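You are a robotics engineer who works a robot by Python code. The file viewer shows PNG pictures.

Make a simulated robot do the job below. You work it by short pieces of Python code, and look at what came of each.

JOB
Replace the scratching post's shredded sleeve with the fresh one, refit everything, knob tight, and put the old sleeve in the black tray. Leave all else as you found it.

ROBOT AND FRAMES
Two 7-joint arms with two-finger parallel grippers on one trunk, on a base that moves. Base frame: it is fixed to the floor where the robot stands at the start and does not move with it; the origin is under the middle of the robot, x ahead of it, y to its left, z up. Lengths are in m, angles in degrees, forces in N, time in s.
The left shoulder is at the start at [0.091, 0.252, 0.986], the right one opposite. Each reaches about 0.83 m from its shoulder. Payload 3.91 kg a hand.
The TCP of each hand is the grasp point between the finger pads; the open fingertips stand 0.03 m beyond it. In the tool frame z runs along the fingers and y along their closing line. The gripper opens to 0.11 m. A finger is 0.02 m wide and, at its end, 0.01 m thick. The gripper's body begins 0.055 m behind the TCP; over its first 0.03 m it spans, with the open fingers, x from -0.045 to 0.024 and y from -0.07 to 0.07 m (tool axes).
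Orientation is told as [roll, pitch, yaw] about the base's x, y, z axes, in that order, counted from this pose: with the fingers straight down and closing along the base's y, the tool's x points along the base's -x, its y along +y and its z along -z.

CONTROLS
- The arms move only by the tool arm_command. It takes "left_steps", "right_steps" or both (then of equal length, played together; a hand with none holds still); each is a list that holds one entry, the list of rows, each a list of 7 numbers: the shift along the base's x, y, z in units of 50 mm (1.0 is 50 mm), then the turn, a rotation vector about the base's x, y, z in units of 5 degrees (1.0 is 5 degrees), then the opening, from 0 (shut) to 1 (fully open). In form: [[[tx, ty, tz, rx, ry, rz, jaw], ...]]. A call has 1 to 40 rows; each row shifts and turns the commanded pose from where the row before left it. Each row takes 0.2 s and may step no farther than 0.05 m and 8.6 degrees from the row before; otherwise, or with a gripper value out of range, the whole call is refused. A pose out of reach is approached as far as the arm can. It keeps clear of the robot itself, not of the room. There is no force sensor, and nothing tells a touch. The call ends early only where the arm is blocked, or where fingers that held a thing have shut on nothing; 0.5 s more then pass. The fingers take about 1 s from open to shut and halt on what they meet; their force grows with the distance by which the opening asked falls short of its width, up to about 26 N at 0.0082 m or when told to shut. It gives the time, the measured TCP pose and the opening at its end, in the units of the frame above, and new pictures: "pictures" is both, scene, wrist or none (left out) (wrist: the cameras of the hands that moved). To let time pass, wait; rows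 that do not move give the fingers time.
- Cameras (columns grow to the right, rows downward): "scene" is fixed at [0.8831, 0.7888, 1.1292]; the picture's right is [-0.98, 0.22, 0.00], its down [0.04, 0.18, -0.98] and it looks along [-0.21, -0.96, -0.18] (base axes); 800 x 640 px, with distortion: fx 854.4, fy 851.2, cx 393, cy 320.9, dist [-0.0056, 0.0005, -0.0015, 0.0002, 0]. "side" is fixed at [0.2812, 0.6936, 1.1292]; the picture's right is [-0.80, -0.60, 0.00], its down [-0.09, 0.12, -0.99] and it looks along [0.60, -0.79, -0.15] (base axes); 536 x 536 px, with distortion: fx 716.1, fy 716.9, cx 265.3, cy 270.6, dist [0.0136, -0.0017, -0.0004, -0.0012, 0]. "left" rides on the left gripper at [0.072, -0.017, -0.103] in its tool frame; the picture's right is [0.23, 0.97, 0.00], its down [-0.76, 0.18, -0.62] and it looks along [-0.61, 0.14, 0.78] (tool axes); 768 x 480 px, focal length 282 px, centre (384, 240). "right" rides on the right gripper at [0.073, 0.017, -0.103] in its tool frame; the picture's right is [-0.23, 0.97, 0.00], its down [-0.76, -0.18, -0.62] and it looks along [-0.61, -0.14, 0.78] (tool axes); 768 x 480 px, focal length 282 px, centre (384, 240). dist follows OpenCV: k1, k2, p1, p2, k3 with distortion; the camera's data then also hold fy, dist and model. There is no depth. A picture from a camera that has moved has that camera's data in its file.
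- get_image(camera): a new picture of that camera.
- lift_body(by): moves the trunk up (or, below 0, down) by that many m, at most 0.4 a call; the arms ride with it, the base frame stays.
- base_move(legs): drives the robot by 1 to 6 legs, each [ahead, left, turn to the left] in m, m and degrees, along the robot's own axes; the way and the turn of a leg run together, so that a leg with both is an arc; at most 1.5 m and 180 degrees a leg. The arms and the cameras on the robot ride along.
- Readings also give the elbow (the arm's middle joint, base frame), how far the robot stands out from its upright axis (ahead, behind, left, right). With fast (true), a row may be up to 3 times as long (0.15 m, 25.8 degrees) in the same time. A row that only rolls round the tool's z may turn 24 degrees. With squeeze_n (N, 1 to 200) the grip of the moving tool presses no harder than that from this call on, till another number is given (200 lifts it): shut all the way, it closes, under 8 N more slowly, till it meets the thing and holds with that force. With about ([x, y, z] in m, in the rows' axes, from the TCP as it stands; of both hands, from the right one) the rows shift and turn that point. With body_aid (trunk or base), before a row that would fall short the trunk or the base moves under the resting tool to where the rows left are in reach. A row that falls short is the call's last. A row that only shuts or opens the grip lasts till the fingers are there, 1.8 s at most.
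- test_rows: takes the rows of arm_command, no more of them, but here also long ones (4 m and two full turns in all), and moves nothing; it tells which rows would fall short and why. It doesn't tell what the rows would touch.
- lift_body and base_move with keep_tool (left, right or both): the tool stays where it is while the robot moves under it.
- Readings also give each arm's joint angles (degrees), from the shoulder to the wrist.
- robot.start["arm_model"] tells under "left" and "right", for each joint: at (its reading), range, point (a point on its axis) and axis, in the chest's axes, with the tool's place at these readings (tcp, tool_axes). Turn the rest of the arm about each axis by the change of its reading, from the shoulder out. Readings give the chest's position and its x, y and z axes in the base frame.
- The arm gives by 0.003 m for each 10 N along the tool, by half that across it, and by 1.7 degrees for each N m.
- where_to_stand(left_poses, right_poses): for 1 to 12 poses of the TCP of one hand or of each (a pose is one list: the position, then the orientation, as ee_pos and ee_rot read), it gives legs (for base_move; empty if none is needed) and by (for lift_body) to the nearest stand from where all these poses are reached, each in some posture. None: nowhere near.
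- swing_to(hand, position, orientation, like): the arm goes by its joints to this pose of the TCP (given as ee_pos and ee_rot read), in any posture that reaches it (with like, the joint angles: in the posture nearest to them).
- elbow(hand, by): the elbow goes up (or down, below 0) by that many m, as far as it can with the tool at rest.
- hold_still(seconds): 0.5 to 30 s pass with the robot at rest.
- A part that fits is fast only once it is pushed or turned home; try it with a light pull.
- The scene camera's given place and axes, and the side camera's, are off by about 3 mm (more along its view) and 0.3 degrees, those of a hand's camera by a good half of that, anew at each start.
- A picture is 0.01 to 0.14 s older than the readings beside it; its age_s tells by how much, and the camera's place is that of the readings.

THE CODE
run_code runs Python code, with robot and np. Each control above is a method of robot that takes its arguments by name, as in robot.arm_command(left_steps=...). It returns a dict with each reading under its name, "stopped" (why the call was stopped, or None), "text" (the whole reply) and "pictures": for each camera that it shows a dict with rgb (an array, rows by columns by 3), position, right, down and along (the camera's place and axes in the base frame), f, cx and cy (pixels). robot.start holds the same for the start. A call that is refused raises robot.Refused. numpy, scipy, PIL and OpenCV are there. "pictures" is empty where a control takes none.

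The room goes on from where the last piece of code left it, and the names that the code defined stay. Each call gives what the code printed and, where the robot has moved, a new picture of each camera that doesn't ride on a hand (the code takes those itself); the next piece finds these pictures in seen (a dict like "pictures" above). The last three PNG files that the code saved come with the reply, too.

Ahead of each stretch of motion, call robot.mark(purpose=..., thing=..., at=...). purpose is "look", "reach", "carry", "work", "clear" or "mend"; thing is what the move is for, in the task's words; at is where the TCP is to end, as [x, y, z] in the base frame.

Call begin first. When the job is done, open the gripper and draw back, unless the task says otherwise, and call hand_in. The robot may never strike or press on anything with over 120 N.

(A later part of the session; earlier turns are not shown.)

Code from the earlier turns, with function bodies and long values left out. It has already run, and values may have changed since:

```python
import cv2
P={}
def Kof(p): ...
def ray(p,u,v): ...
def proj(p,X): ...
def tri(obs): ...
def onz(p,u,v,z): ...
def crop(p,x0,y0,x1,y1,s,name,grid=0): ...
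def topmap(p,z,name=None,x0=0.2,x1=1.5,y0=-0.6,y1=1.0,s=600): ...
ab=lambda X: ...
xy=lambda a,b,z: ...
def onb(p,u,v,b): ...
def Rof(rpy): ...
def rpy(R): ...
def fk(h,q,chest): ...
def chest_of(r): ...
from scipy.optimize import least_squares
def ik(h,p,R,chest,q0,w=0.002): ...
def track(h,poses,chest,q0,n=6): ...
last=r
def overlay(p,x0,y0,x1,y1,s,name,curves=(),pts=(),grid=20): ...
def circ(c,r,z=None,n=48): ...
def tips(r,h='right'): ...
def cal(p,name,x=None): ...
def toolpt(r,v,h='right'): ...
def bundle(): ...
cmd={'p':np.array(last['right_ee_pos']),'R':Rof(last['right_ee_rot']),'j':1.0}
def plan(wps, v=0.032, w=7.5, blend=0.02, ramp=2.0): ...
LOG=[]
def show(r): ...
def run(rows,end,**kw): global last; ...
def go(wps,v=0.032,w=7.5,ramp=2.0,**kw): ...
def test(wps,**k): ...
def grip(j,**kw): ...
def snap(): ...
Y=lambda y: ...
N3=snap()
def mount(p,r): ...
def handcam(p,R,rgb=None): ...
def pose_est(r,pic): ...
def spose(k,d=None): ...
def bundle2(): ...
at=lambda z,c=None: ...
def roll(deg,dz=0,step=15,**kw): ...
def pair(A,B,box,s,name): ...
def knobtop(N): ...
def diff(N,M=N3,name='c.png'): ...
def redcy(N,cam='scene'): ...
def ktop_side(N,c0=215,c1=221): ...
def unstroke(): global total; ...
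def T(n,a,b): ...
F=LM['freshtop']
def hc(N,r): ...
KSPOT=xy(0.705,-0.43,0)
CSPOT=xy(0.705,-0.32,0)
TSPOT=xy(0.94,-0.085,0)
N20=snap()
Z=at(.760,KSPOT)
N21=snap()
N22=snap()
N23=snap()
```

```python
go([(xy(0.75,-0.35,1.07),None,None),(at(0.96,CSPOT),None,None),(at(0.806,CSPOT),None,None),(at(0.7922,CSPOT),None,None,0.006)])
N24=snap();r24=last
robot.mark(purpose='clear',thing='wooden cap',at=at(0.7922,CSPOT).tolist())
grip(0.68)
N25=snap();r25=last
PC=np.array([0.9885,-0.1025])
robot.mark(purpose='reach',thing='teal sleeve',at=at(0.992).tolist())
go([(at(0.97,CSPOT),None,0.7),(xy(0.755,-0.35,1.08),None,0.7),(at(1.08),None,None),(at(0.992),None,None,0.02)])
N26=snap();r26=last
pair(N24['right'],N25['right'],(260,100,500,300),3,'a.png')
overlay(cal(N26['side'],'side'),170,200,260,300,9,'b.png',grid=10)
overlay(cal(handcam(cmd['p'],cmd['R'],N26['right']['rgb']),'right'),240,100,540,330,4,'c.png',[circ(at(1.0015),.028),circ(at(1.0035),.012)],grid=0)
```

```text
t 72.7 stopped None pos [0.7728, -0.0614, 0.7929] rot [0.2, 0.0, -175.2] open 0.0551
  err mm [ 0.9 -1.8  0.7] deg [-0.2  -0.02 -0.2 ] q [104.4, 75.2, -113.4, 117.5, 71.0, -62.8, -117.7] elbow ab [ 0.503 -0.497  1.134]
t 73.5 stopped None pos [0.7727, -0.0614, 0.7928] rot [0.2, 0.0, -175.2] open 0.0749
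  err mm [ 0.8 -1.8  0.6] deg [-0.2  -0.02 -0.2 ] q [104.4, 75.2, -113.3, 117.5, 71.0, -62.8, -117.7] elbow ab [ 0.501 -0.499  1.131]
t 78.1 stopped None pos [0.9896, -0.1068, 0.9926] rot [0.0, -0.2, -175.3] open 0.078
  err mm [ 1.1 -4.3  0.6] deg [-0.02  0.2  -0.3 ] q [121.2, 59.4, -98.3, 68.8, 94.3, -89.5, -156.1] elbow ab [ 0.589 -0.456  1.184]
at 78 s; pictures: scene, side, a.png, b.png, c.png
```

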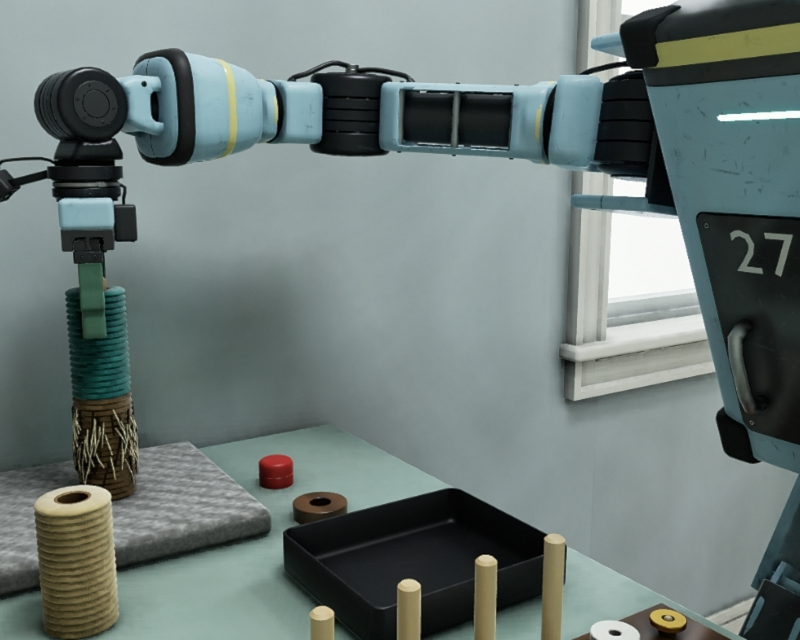

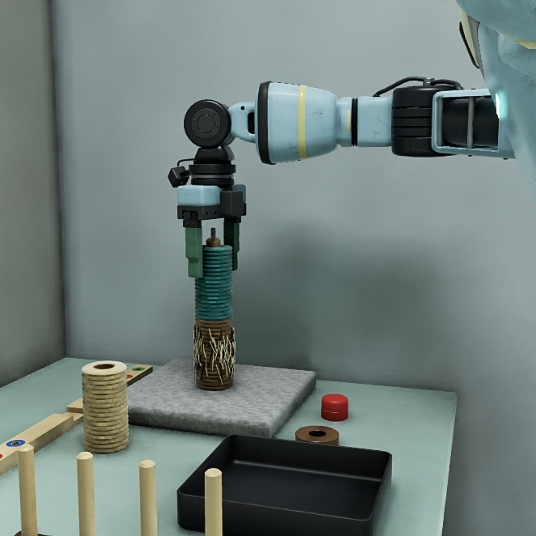

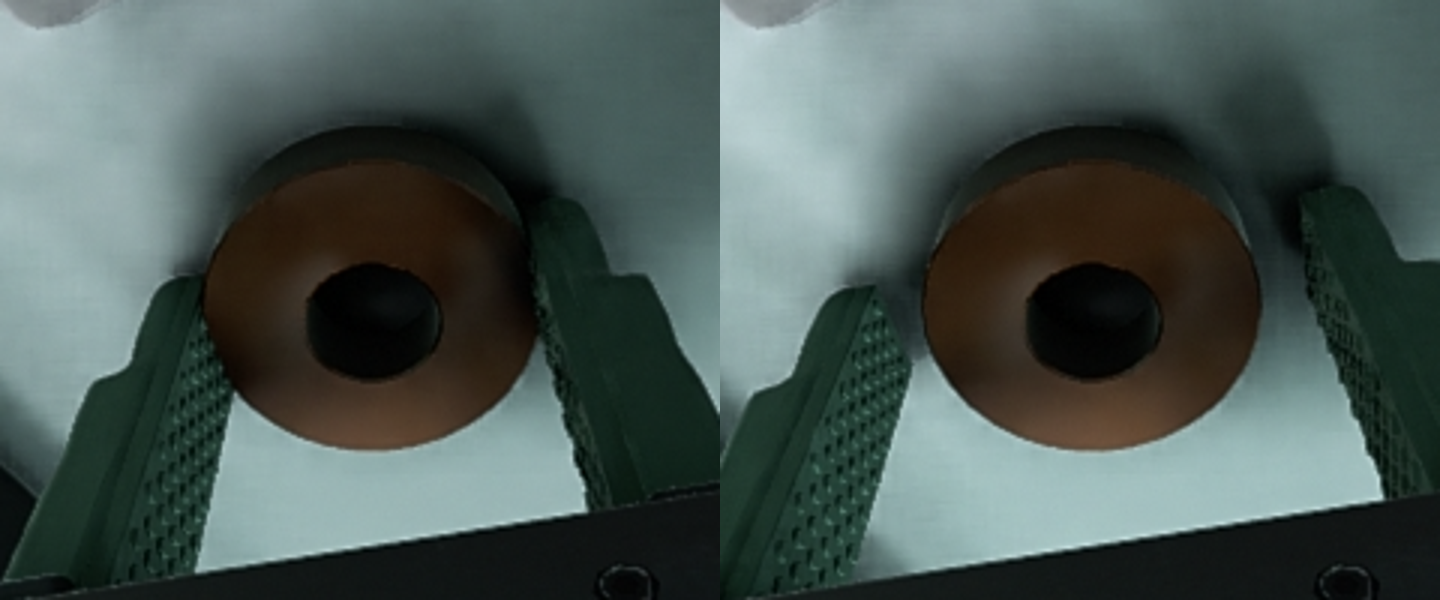

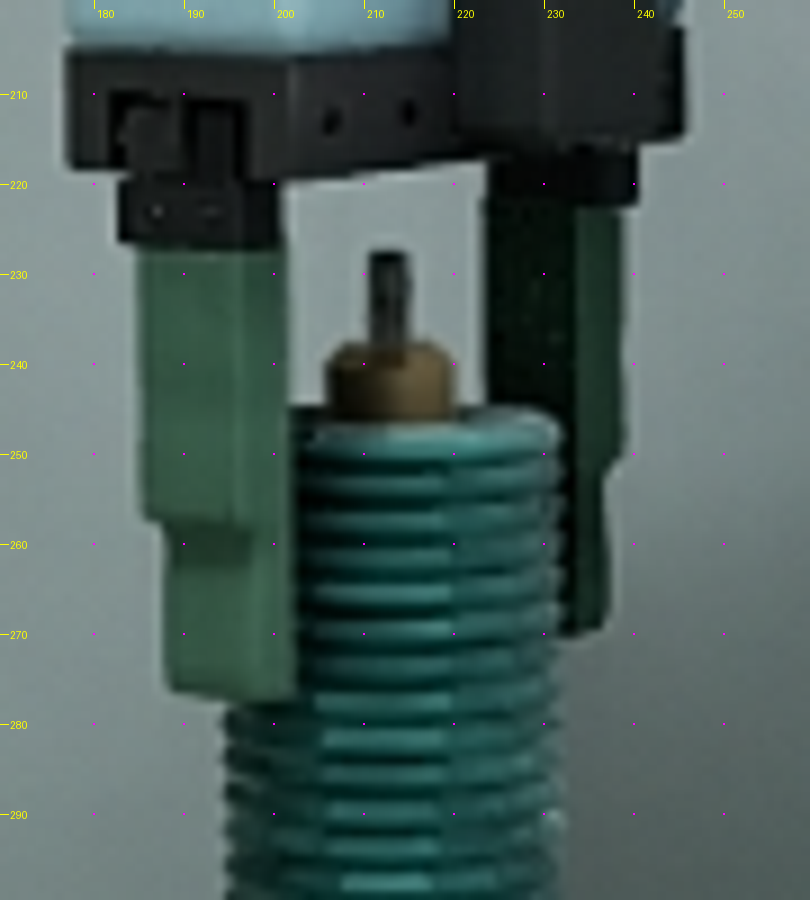

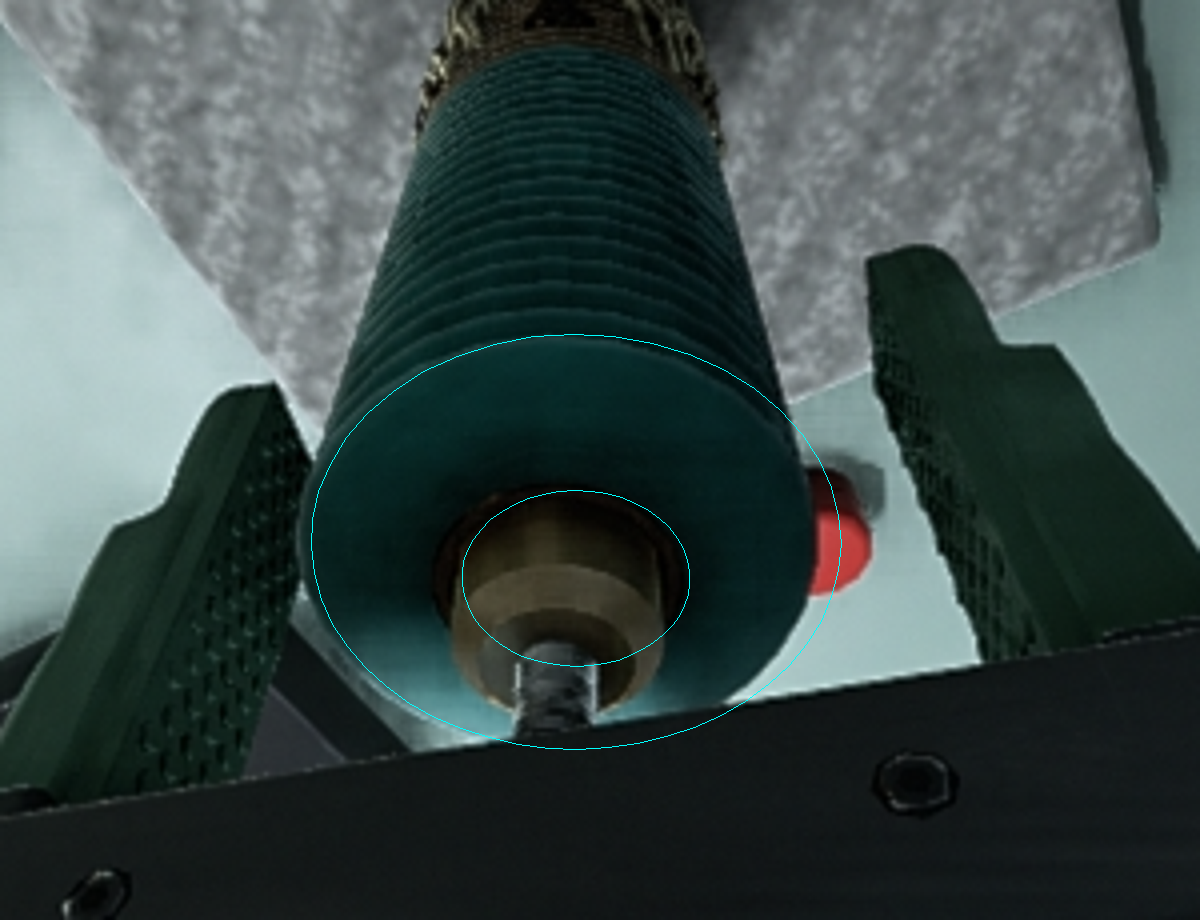

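```python
print([ (r_['robot x, y, heading']) for c_,r_ in LOG[::5]], last['robot x, y, heading'])
PC=np.array([0.9884,-0.1010])
go([(at(0.992),None,0.56)],ramp=1)
grip(0.0)
N27=snap();r27=last;TEAL_ON=dict(cmd)
robot.mark(purpose='carry',thing='teal sleeve',at=at(0.8575,TSPOT).tolist())
go([(at(1.145),None,None)],v=0.014)
N28=snap();r28=last
overlay(cal(N28['scene'],'scene'),30,100,170,320,5,'a.png',grid=20)
pair(N27['right'],N28['right'],(270,100,500,330),3,'b.png');diff(N28,N21)
```

```text
[[0.2978, 0.1853, 19.5], [0.2978, 0.1854, 19.5], [0.2978, 0.1853, 19.5], [0.2978, 0.1853, 19.5], [0.2977, 0.1853, 19.5], [0.2978, 0.1853, 19.5], [0.2977, 0.1853, 19.5], [0.2978, 0.1853, 19.5]] [0.2978, 0.1853, 19.5]
t 79.1 stopped None pos [0.9887, -0.1024, 0.9928] rot [0.0, -0.2, -175.2] open 0.0611
  err mm [ 0.3 -1.4  0.8] deg [-0.02  0.2  -0.2 ] q [121.3, 59.5, -98.2, 69.4, 94.2, -89.6, -155.6] elbow ab [ 0.589 -0.456  1.184]
t 80.1 stopped None pos [0.9887, -0.1024, 0.9928] rot [-0.1, -0.2, -175.2] open 0.0558
  err mm [ 0.3 -1.4  0.8] deg [ 0.08  0.21 -0.2 ] q [121.3, 59.5, -98.2, 69.4, 94.2, -89.6, -155.6] elbow ab [ 0.589 -0.456  1.184]
t 83.0 stopped None pos [0.9891, -0.1021, 1.1469] rot [-0.1, -0.2, -175.2] open 0.0558
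  err mm [ 0.7 -1.1  1.9] deg [ 0.08  0.21 -0.2 ] q [135.4, 53.6, -94.1, 59.6, 94.5, -107.7, -158.9] elbow ab [ 0.602 -0.437  1.239]
at 83 s; pictures: scene, side, a.png, b.png, c.png
```

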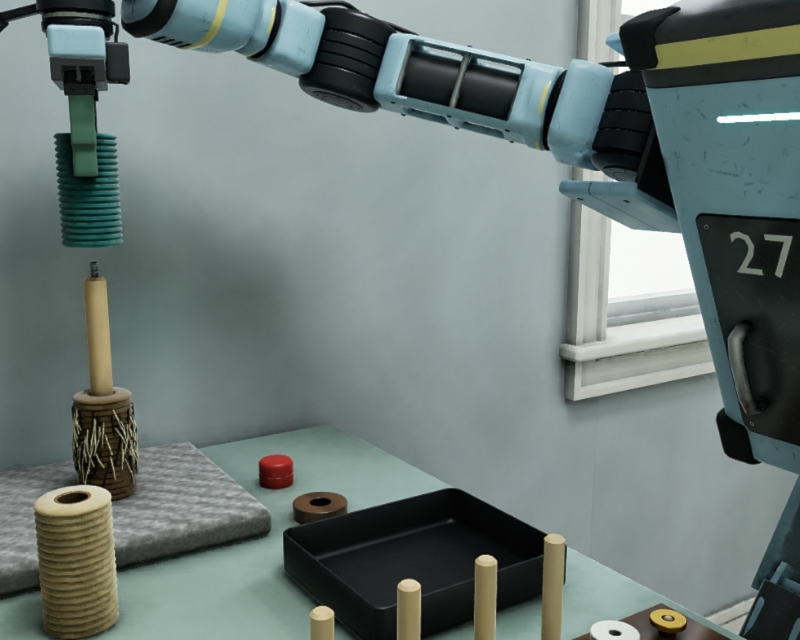

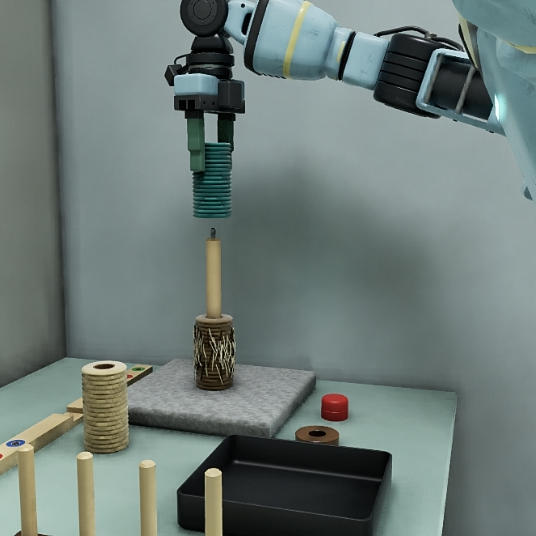

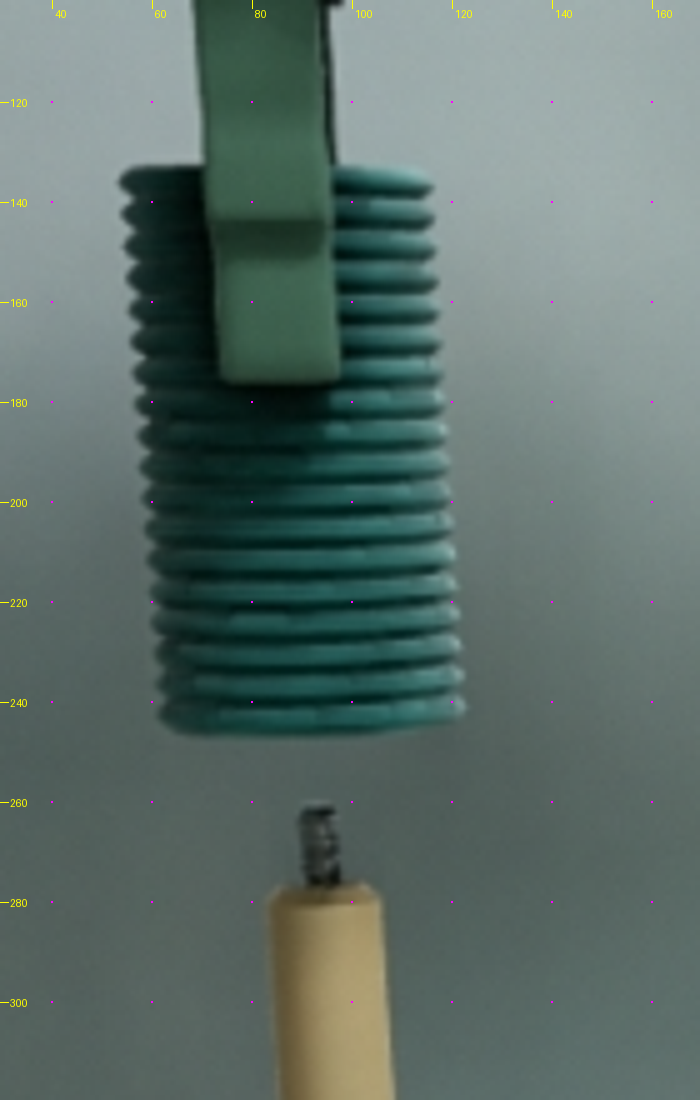

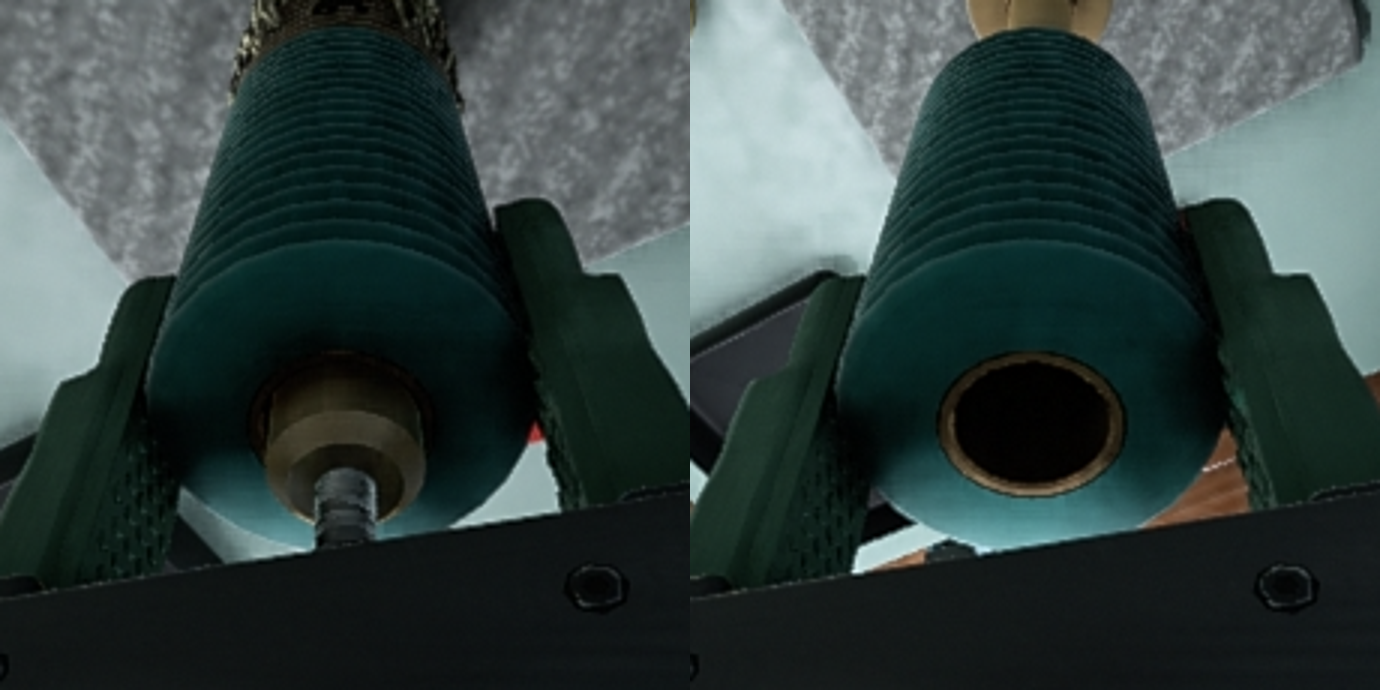

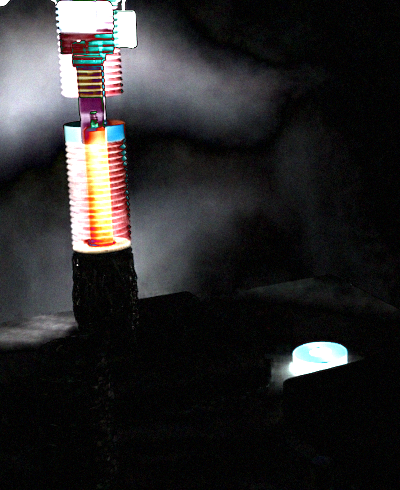

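```python
TSPOT=xy(0.95,-0.072,0)
robot.mark(purpose='carry',thing='teal sleeve',at=at(0.857,TSPOT).tolist())
go([(xy(0.905,-0.34,1.143),None,None),(xy(0.945,-0.10,1.02),None,None),(at(0.96,TSPOT),None,None),(at(0.872,TSPOT),None,None),(at(0.857,TSPOT),None,None,0.006)])
N29=snap();r29=last
overlay(cal(N29['side'],'side'),0,300,180,536,4,'a.png',[circ(at(.76,TSPOT),.028)],grid=20)
pair(N28['right'],N29['right'],(240,50,530,330),2.5,'b.png')
SR=lambda psi:Rof([0,62,psi+180])
FW=lambda psi:np.array([np.cos(np.radians(psi)),np.sin(np.radians(psi)),0])
TRAY=xy(0.71,-0.148,0)
H1=cal(handcam(*spose('1'),P['right1']['rgb']),'right')
print('tray rim',[ab(onz(H1,*q,0.799))[:2] for q in [(443,108),(554,81),(453,208)]])
track('right',[('up',at(0.96,TSPOT),Y(185)),('pre',at(0.91)-0.09*FW(5),SR(5)),('old',at(.86),SR(5)),('old up',at(1.125),SR(5)),('tray up',at(0.95,TRAY),SR(45)),('tray',at(.84,TRAY),SR(45)),('fresh',at(.835,F),SR(5)),('old up',at(1.125),SR(5))],chest_of(last),last['right_joint angles'])
```

```text
t 87.6 stopped None pos [0.9188, 0.2571, 0.8577] rot [-0.1, -0.2, -175.2] open 0.0558
  err mm [ 1.5 -0.2  0.7] deg [ 0.08  0.21 -0.2 ] q [107.9, 18.3, -100.9, 62.8, 90.7, -75.8, -120.2] elbow ab [ 0.72  -0.262  1.121]
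tray rim [array([ 0.5994, -0.2309]), array([ 0.5993, -0.0656]), array([ 0.791 , -0.2301])]
up         [ 117.   20.  -98.   68.   95.  -85. -119.] 0.0 elbow [ 0.717 -0.273  1.176] minb -0.273
pre        [ 105.   90. -114.  125.   -6.  -48.  -78.] 0.0 elbow [ 0.42  -0.516  1.147] minb -0.516
old        [ 102.   74. -114.  102.   -8.  -40.  -69.] 0.0 elbow [ 0.504 -0.497  1.127] minb -0.514
old up     [ 132.   85. -100.  114.   46.  -55. -122.] 0.0 elbow [ 0.451 -0.512  1.177] minb -0.513
tray up    [ 128.   74. -147.  144.  -28.  -40.  -74.] 0.416 elbow [ 0.505 -0.499  1.166] minb -0.517
tray       [ 107.   60. -146.  138.  -39.  -61.  -66.] 0.0 elbow [ 0.572 -0.463  1.117] minb -0.493
fresh      [ 109.   40. -127.   95.    5.  -61.  -58.] 0.0 elbow [ 0.663 -0.38   1.123] minb -0.456
old up     [ 155.   84. -124.  114.   46.  -53. -120.] 0.0 elbow [ 0.45  -0.512  1.19 ] minb -0.512
at 88 s; pictures: scene, side, a.png, b.png
```

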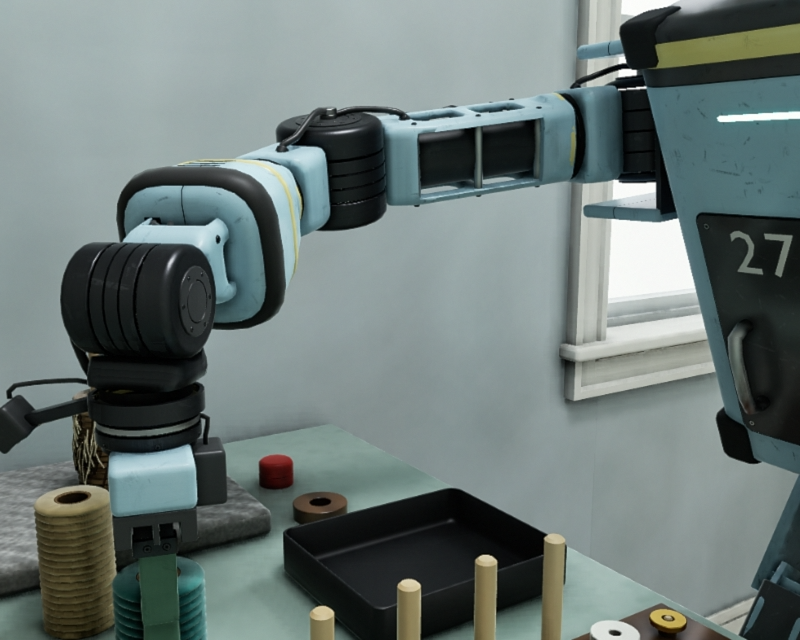

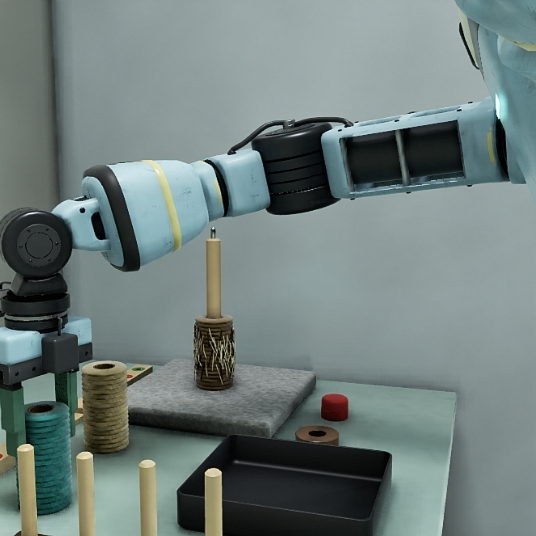

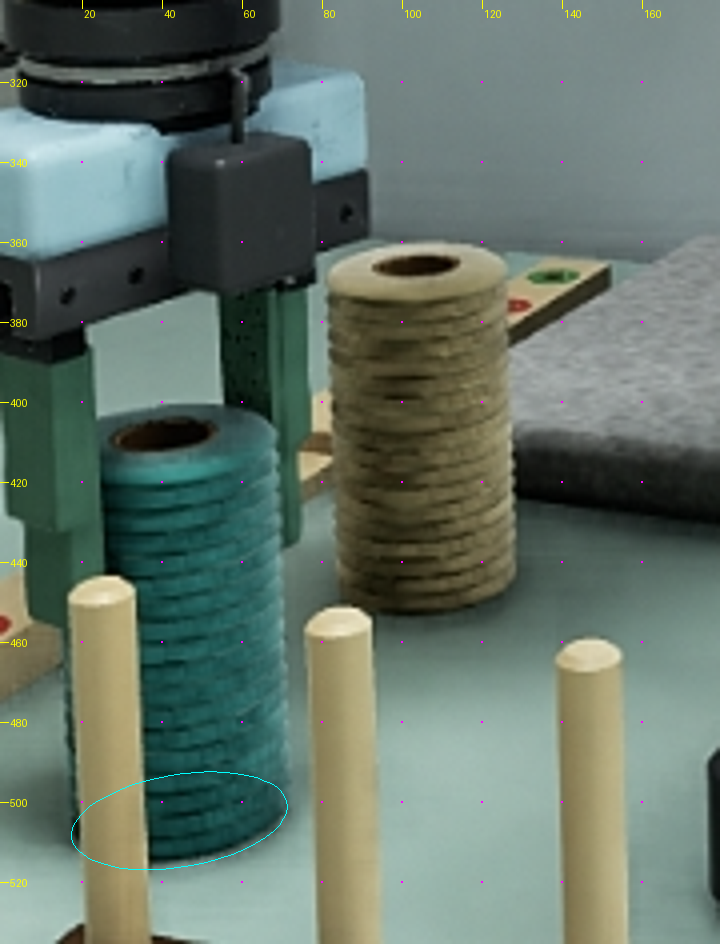

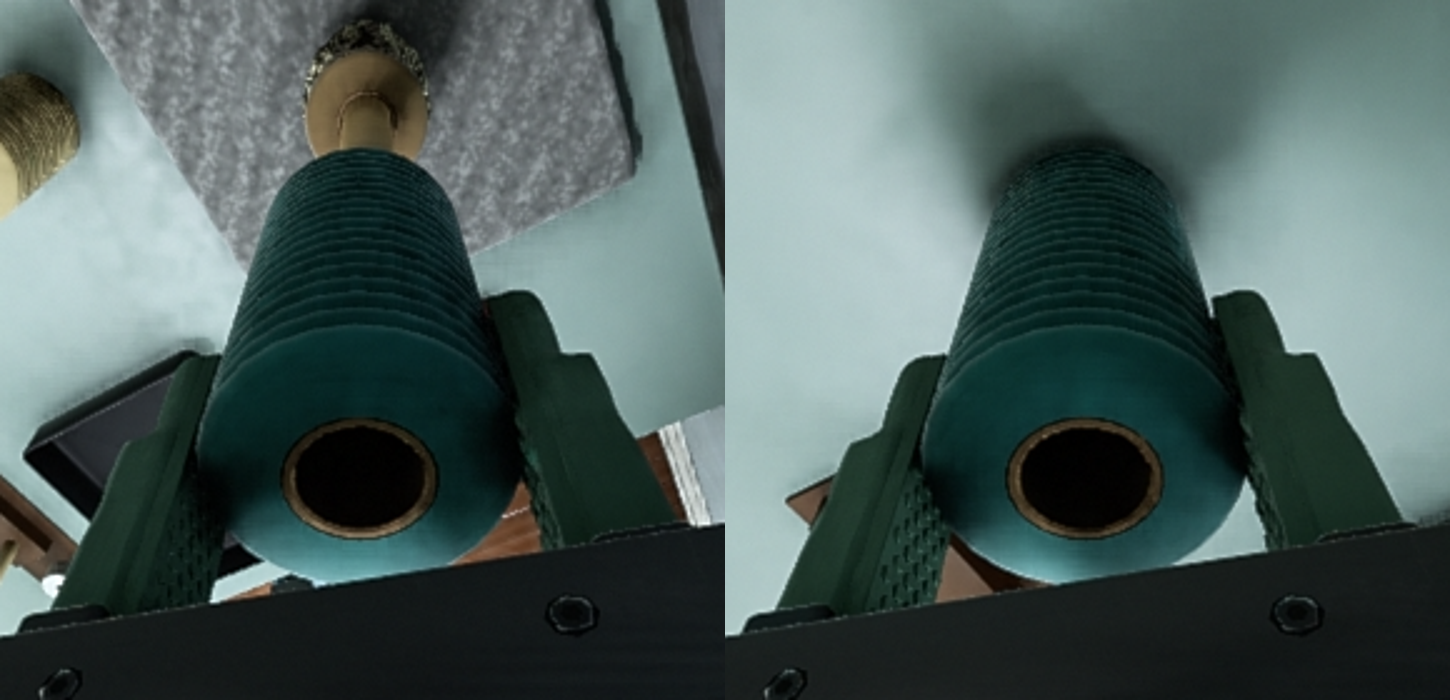

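```python
robot.mark(purpose='clear',thing='teal sleeve',at=at(0.857,TSPOT).tolist())
grip(0.72)
N30=snap();r30=last;TEAL_DOWN=dict(cmd)
ZT=SR(5)[:,2]
wps=[(at(0.935,TSPOT),None,0.76),(xy(0.83,-0.28,0.94),Rof([0,45,185]),0.78),(at(.86)-0.085*ZT,SR(5),0.78),(at(.86)-0.04*ZT,None,None,0.02)]
rows,end=plan(wps);t_=robot.test_rows(right_steps=[rows])['text'];print(t_)
pair(N29['right'],N30['right'],(240,50,530,330),2.5,'b.png')
if t_.startswith('every row'):
    robot.mark(purpose='reach',thing='shredded sleeve',at=at(0.86).tolist())
    run(rows,end)
    N31=snap();r31=last
    overlay(hc(N31,last),200,60,580,330,3,'c.png',[circ(at(.892),.028),circ(at(.894),.012)],grid=0)
```

```text
t 88.2 stopped None pos [0.9187, 0.2558, 0.8565] rot [-0.1, -0.2, -175.2] open 0.0787
  err mm [ 1.4 -1.5 -0.5] deg [ 0.08  0.21 -0.2 ] q [107.8, 18.4, -100.9, 63.0, 90.7, -75.8, -120.2] elbow ab [ 0.719 -0.261  1.12 ]
every row is in reach
t 92.5 stopped None pos [0.952, -0.1058, 0.8784] rot [-0.5, 61.9, -176.0] open 0.0856
  err mm [-1.2 -1.7 -0.4] deg [ 0.23  0.12 -0.56] q [107.9, 80.5, -119.2, 111.7, -7.3, -43.8, -71.4] elbow ab [ 0.475 -0.507  1.138]
at 92 s; pictures: scene, side, b.png, c.png
```

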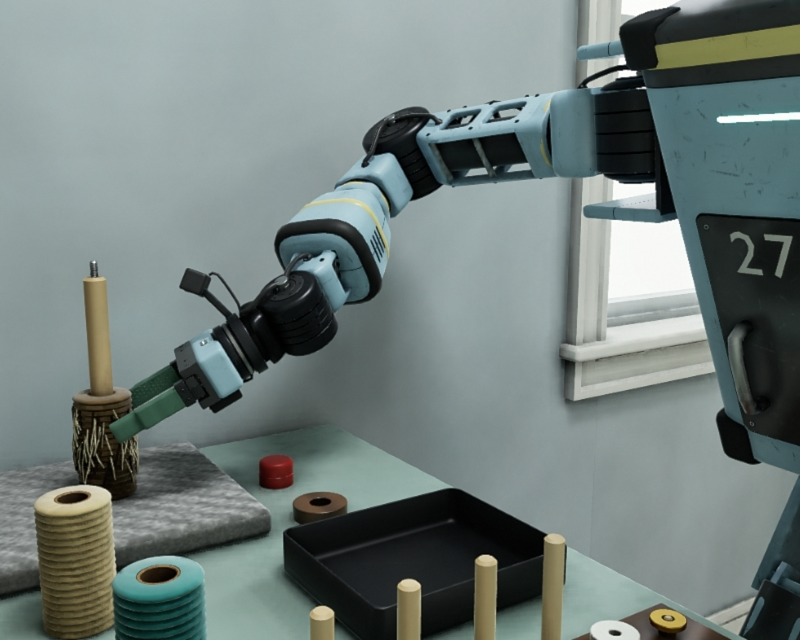

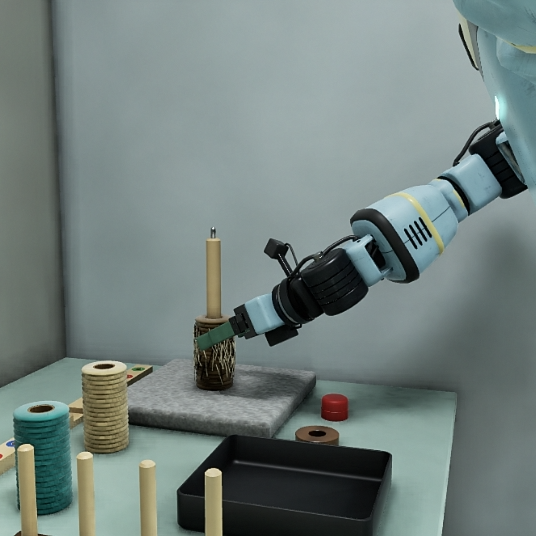

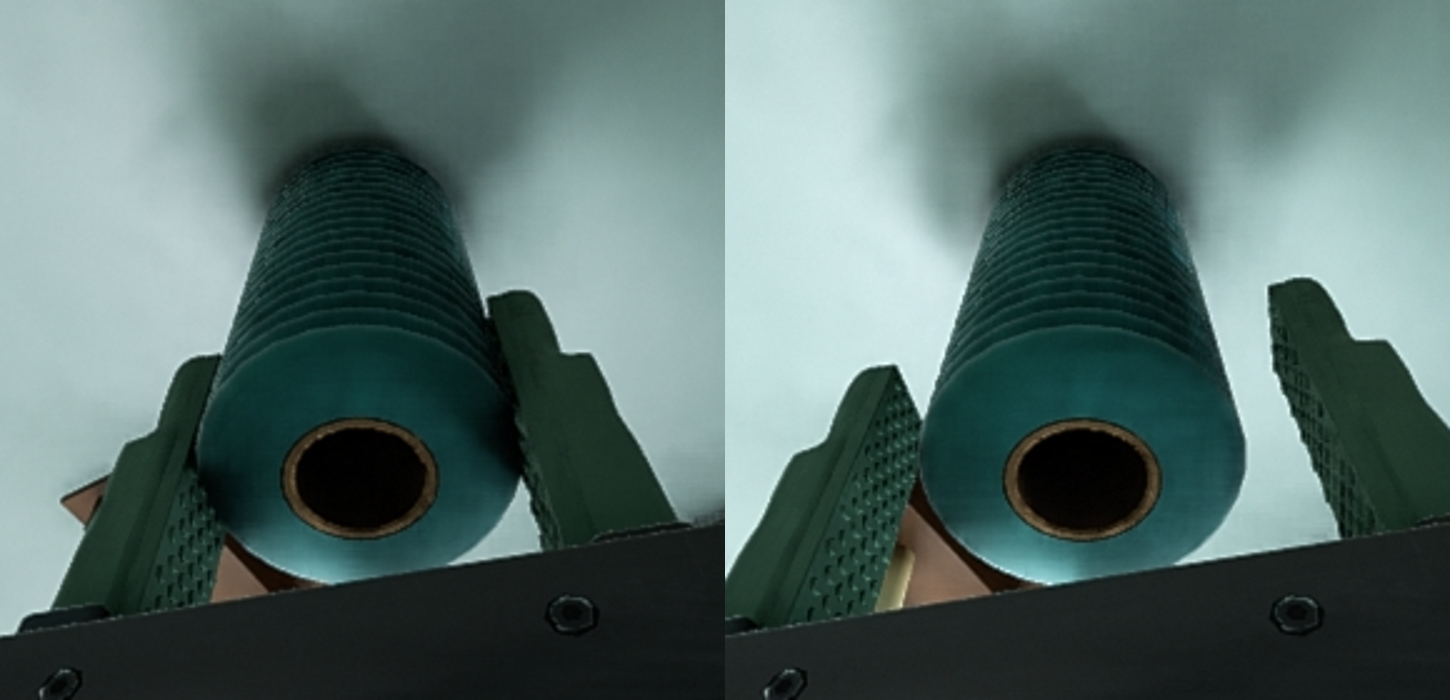

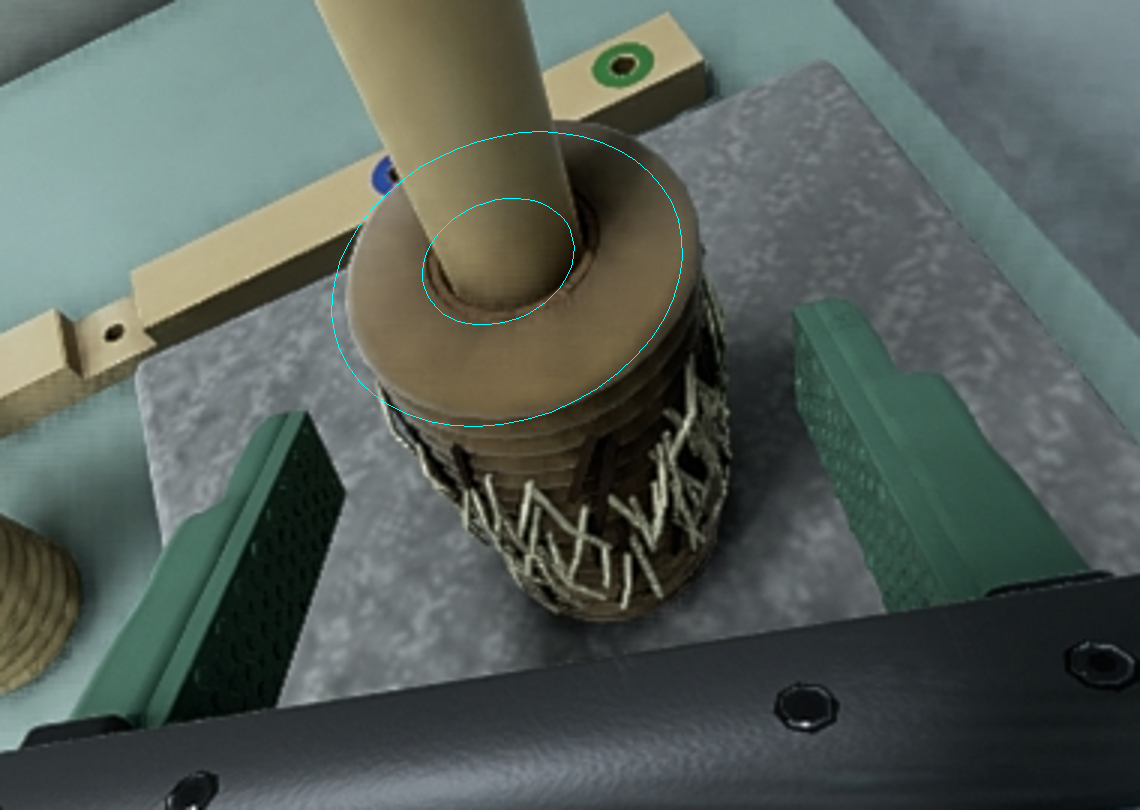

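```python
def fitc(H,uvs,z,r=None):
    X=np.array([onz(H,*q,z)[:2] for q in uvs])
    s=least_squares(lambda c:np.linalg.norm(X-c[:2],axis=1)-(c[2] if r is None else r),np.r_[X.mean(0),.02])
    return s.x,np.abs(s.fun).max()
def px(pts,x0,y0,s): return [(x/s+x0-.5,y/s+y0-.5) for x,y in pts]
pe,Re=pose_est(last,N31['right']);H=hc(N31,last)
c,e=fitc(H,px([(347,300),(372,372),(440,415),(540,412),(640,352),(697,250),(680,172),(600,125),(365,230)],200,60,3),0.891)
print(c,e,pe,cmd['p'])
tgt=cmd['p'][:2]+(c[:2]-pe[:2]);print(tgt)
PS=(tgt+PC)/2
go([(at(.86,PS),None,0.62)],v=0.016)
N32=snap();r32=last
overlay(hc(N32,last),200,100,580,350,3,'c.png',[circ(at(.891,c),.028),circ(at(.894,c),.0135)],grid=0)
```

```text
[ 0.9909 -0.1031  0.0285] 0.0008391206817492877 [ 0.9523 -0.1055  0.8793] [ 0.9532 -0.1041  0.8788]
[ 0.9917 -0.1017]
t 93.9 stopped None pos [0.9916, -0.1023, 0.8602] rot [-0.5, 61.9, -176.0] open 0.0696
  err mm [ 1.5 -1.   0.2] deg [ 0.23  0.12 -0.56] q [105.3, 74.1, -117.8, 101.7, -7.9, -39.9, -67.8] elbow ab [ 0.508 -0.495  1.13 ]
at 94 s; pictures: scene, side, c.png
```

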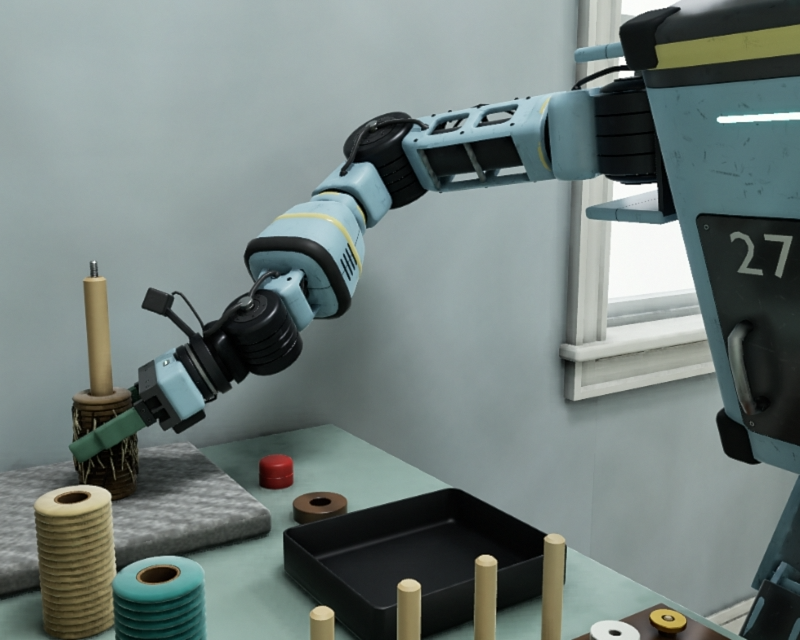

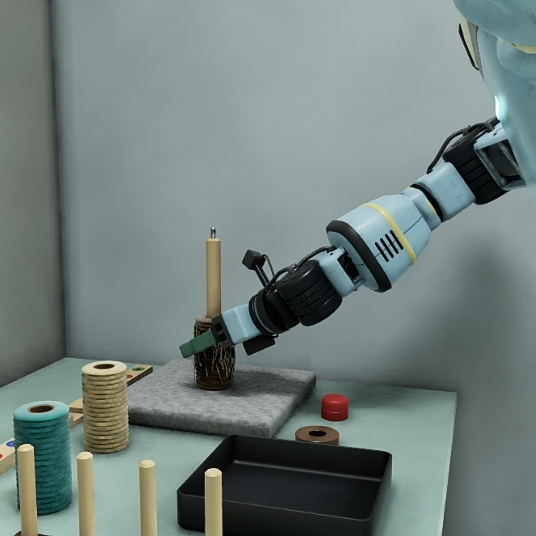

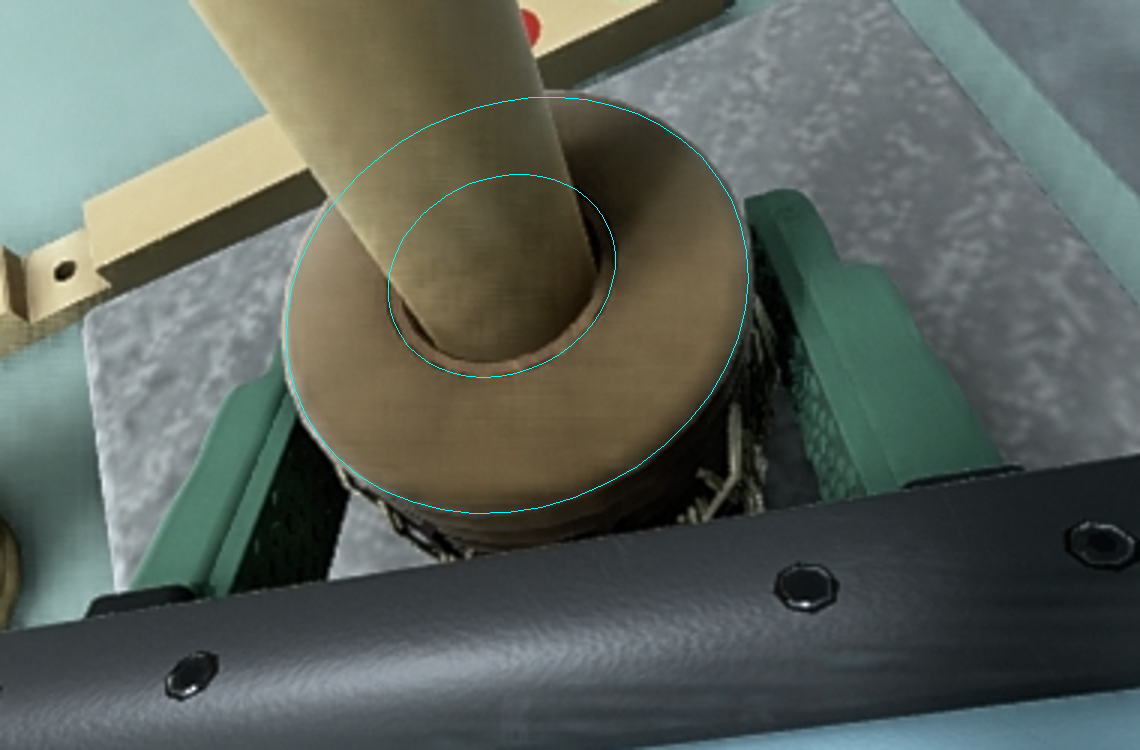

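```python
def shift(A,B,box,cam='scene'):
    x0,y0,x1,y1=box
    a,b=[cv2.GaussianBlur(cv2.cvtColor(n[cam]['rgb'],cv2.COLOR_RGB2GRAY).astype(np.float32),(0,0),0.8) for n in (A,B)]
    a,b=[(np.log(i+10)-cv2.GaussianBlur(np.log(i+10),(0,0),5))[y0:y1,x0:x1] for i in (a,b)]
    try:
        cc,W=cv2.findTransformECC(a,b,np.eye(2,3,dtype=np.float32),cv2.MOTION_TRANSLATION,(3,100,1e-5),None,1)
    except cv2.error: return np.array([99,99.]),0
    return W[:,2].round(2),round(cc,2)
BB=(150,470,280,560)
grip(0.0)
N33=snap();r33=last;OLD_ON=dict(cmd)
robot.mark(purpose='carry',thing='shredded sleeve',at=at(0.838,xy(0.73,-0.148,0)).tolist())
go([(at(0.93,PS),None,None)],v=0.014)
N34=snap();s_=shift(N32,N34,BB);print(s_,shift(N3,N34,BB))
if np.abs(s_[0]).max()<1.5:
    go([(at(1.122,PS),None,None)],v=0.016)
N35=snap();r35=last;print(shift(N32,N35,BB))
pair(N33['right'],N35['right'],(240,90,530,330),2.5,'b.png');diff(N35,N32)
```

```text
t 94.9 stopped None pos [0.9916, -0.1026, 0.8603] rot [-0.6, 61.9, -176.0] open 0.0561
  err mm [ 1.5 -1.3  0.3] deg [ 0.27  0.12 -0.47] q [105.3, 74.1, -117.8, 101.7, -7.9, -39.9, -67.8] elbow ab [ 0.508 -0.495  1.13 ]
t 96.8 stopped None pos [0.9919, -0.1035, 0.9318] rot [-0.5, 61.9, -176.0] open 0.0561
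  err mm [ 1.8 -2.2  1.8] deg [ 0.23  0.12 -0.56] q [114.2, 79.9, -115.5, 108.5, 7.1, -40.5, -84.6] elbow ab [ 0.48  -0.504  1.151]
(array([0.01, 0.02], dtype=float32), 0.97) (array([ 0.18, -0.74], dtype=float32), 0.69)
t 100.3 stopped None pos [0.9917, -0.1048, 1.1231] rot [-0.7, 61.8, -176.0] open 0.0561
  err mm [ 1.6 -3.5  1.1] deg [ 0.31  0.23 -0.38] q [132.1, 84.7, -100.6, 113.4, 46.0, -54.2, -122.0] elbow ab [ 0.453 -0.513  1.176]
(array([ 0.12, -0.04], dtype=float32), 0.97)
at 100 s; pictures: scene, side, b.png, c.png
```

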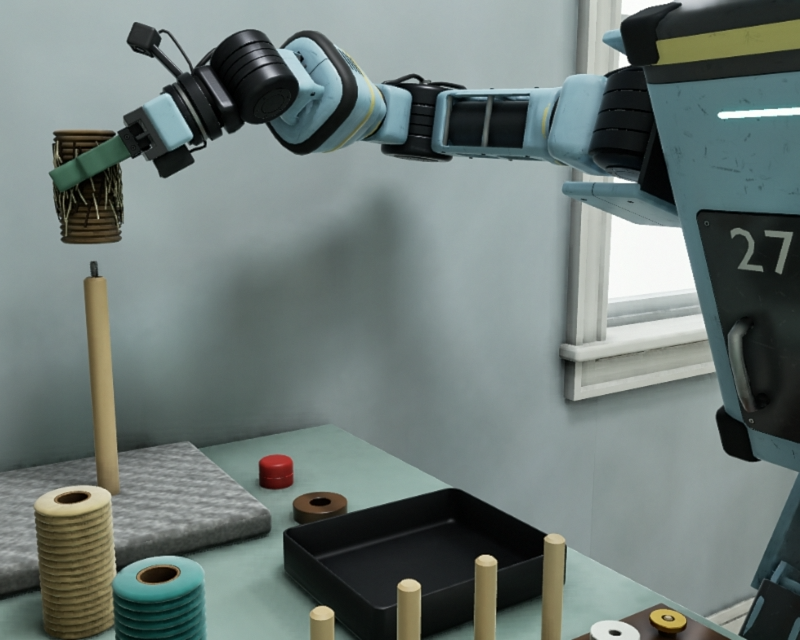

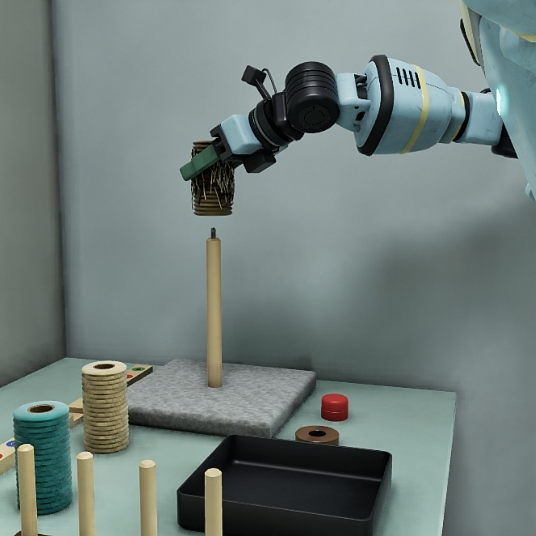

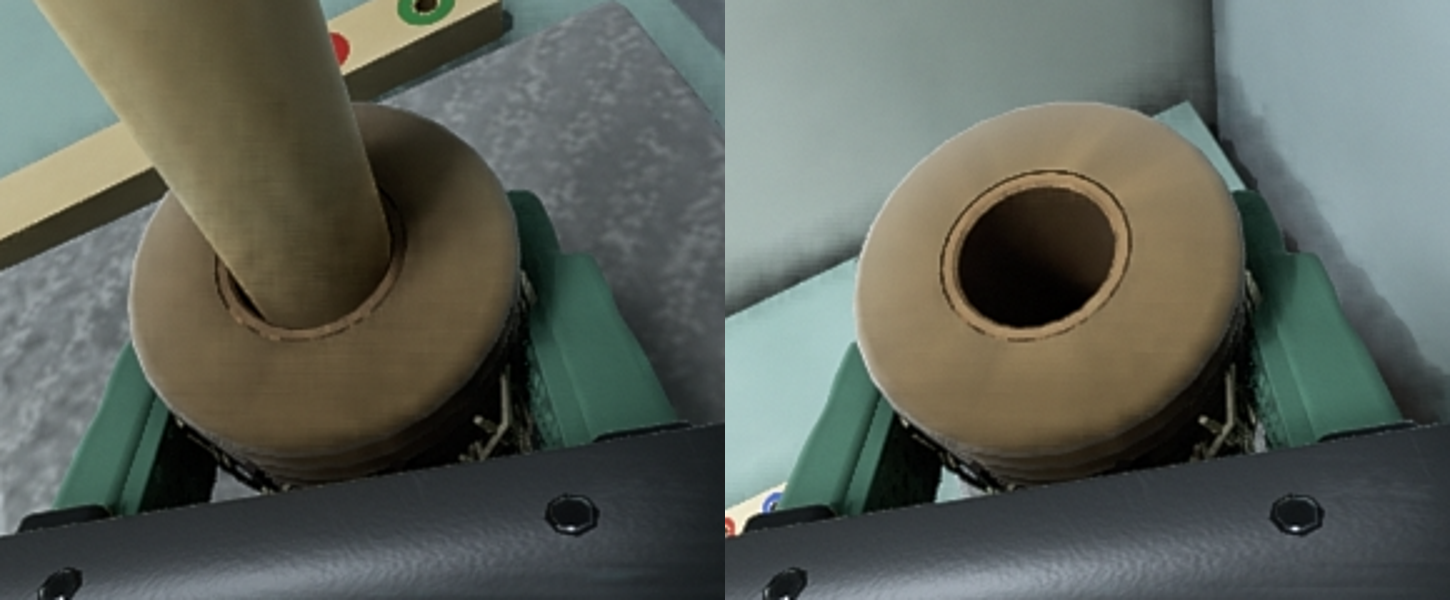

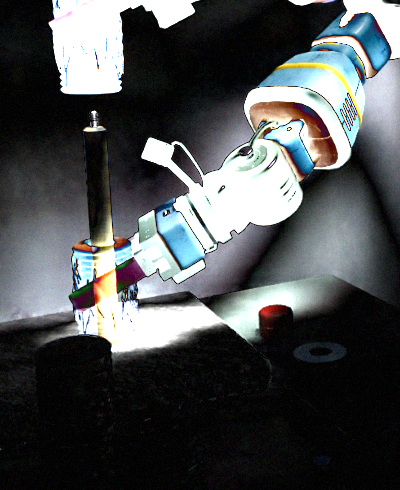

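```python
overlay(cal(N35['scene'],'scene'),40,210,150,300,9,'a.png',[circ(at(1.048,[.9887,-.1024]),.027)],grid=10)
rim=lambda z:np.array([xy(a,b,z) for a,b in [(.598,-.231),(.598,-.066),(.792,-.066),(.792,-.231),(.598,-.231)]])
overlay(cal(N35['side'],'side'),160,370,410,536,5,'b.png',[rim(.763),circ(at(.785),.011)],grid=0)
TRAY=xy(0.725,-0.148,0)
wps=[(xy(0.87,-0.33,1.118),SR(14),None),(xy(0.79,-0.20,0.97),SR(45),None),(at(0.895,TRAY),SR(55),None),(at(0.852,TRAY),None,None,0.02),(at(0.8378,TRAY),None,None,0.006)]
track('right',[(str(i),w[0],w[1] if w[1] is not None else SR(55)) for i,w in enumerate(wps)],chest_of(last),last['right_joint angles'])
test(wps)
```

```text
0          [ 132.   82. -101.  128.   43.  -59. -115.] 0.0 elbow [ 0.466 -0.509  1.182] minb -0.512
1          [ 112.   82. -113.  139.    8.  -34. -104.] 0.0 elbow [ 0.465 -0.509  1.151] minb -0.512
2          [  95.   77. -116.  141.  -23.  -35.  -90.] 0.0 elbow [ 0.484 -0.501  1.12 ] minb -0.509
3          [  88.   73. -116.  135.  -34.  -35.  -82.] 0.0 elbow [ 0.498 -0.494  1.099] minb -0.5
4          [  86.   72. -116.  133.  -37.  -35.  -80.] 0.0 elbow [ 0.502 -0.491  1.092] minb -0.493
21 every row is in reach
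at 100 s; pictures: scene, side, a.png, b.png
```

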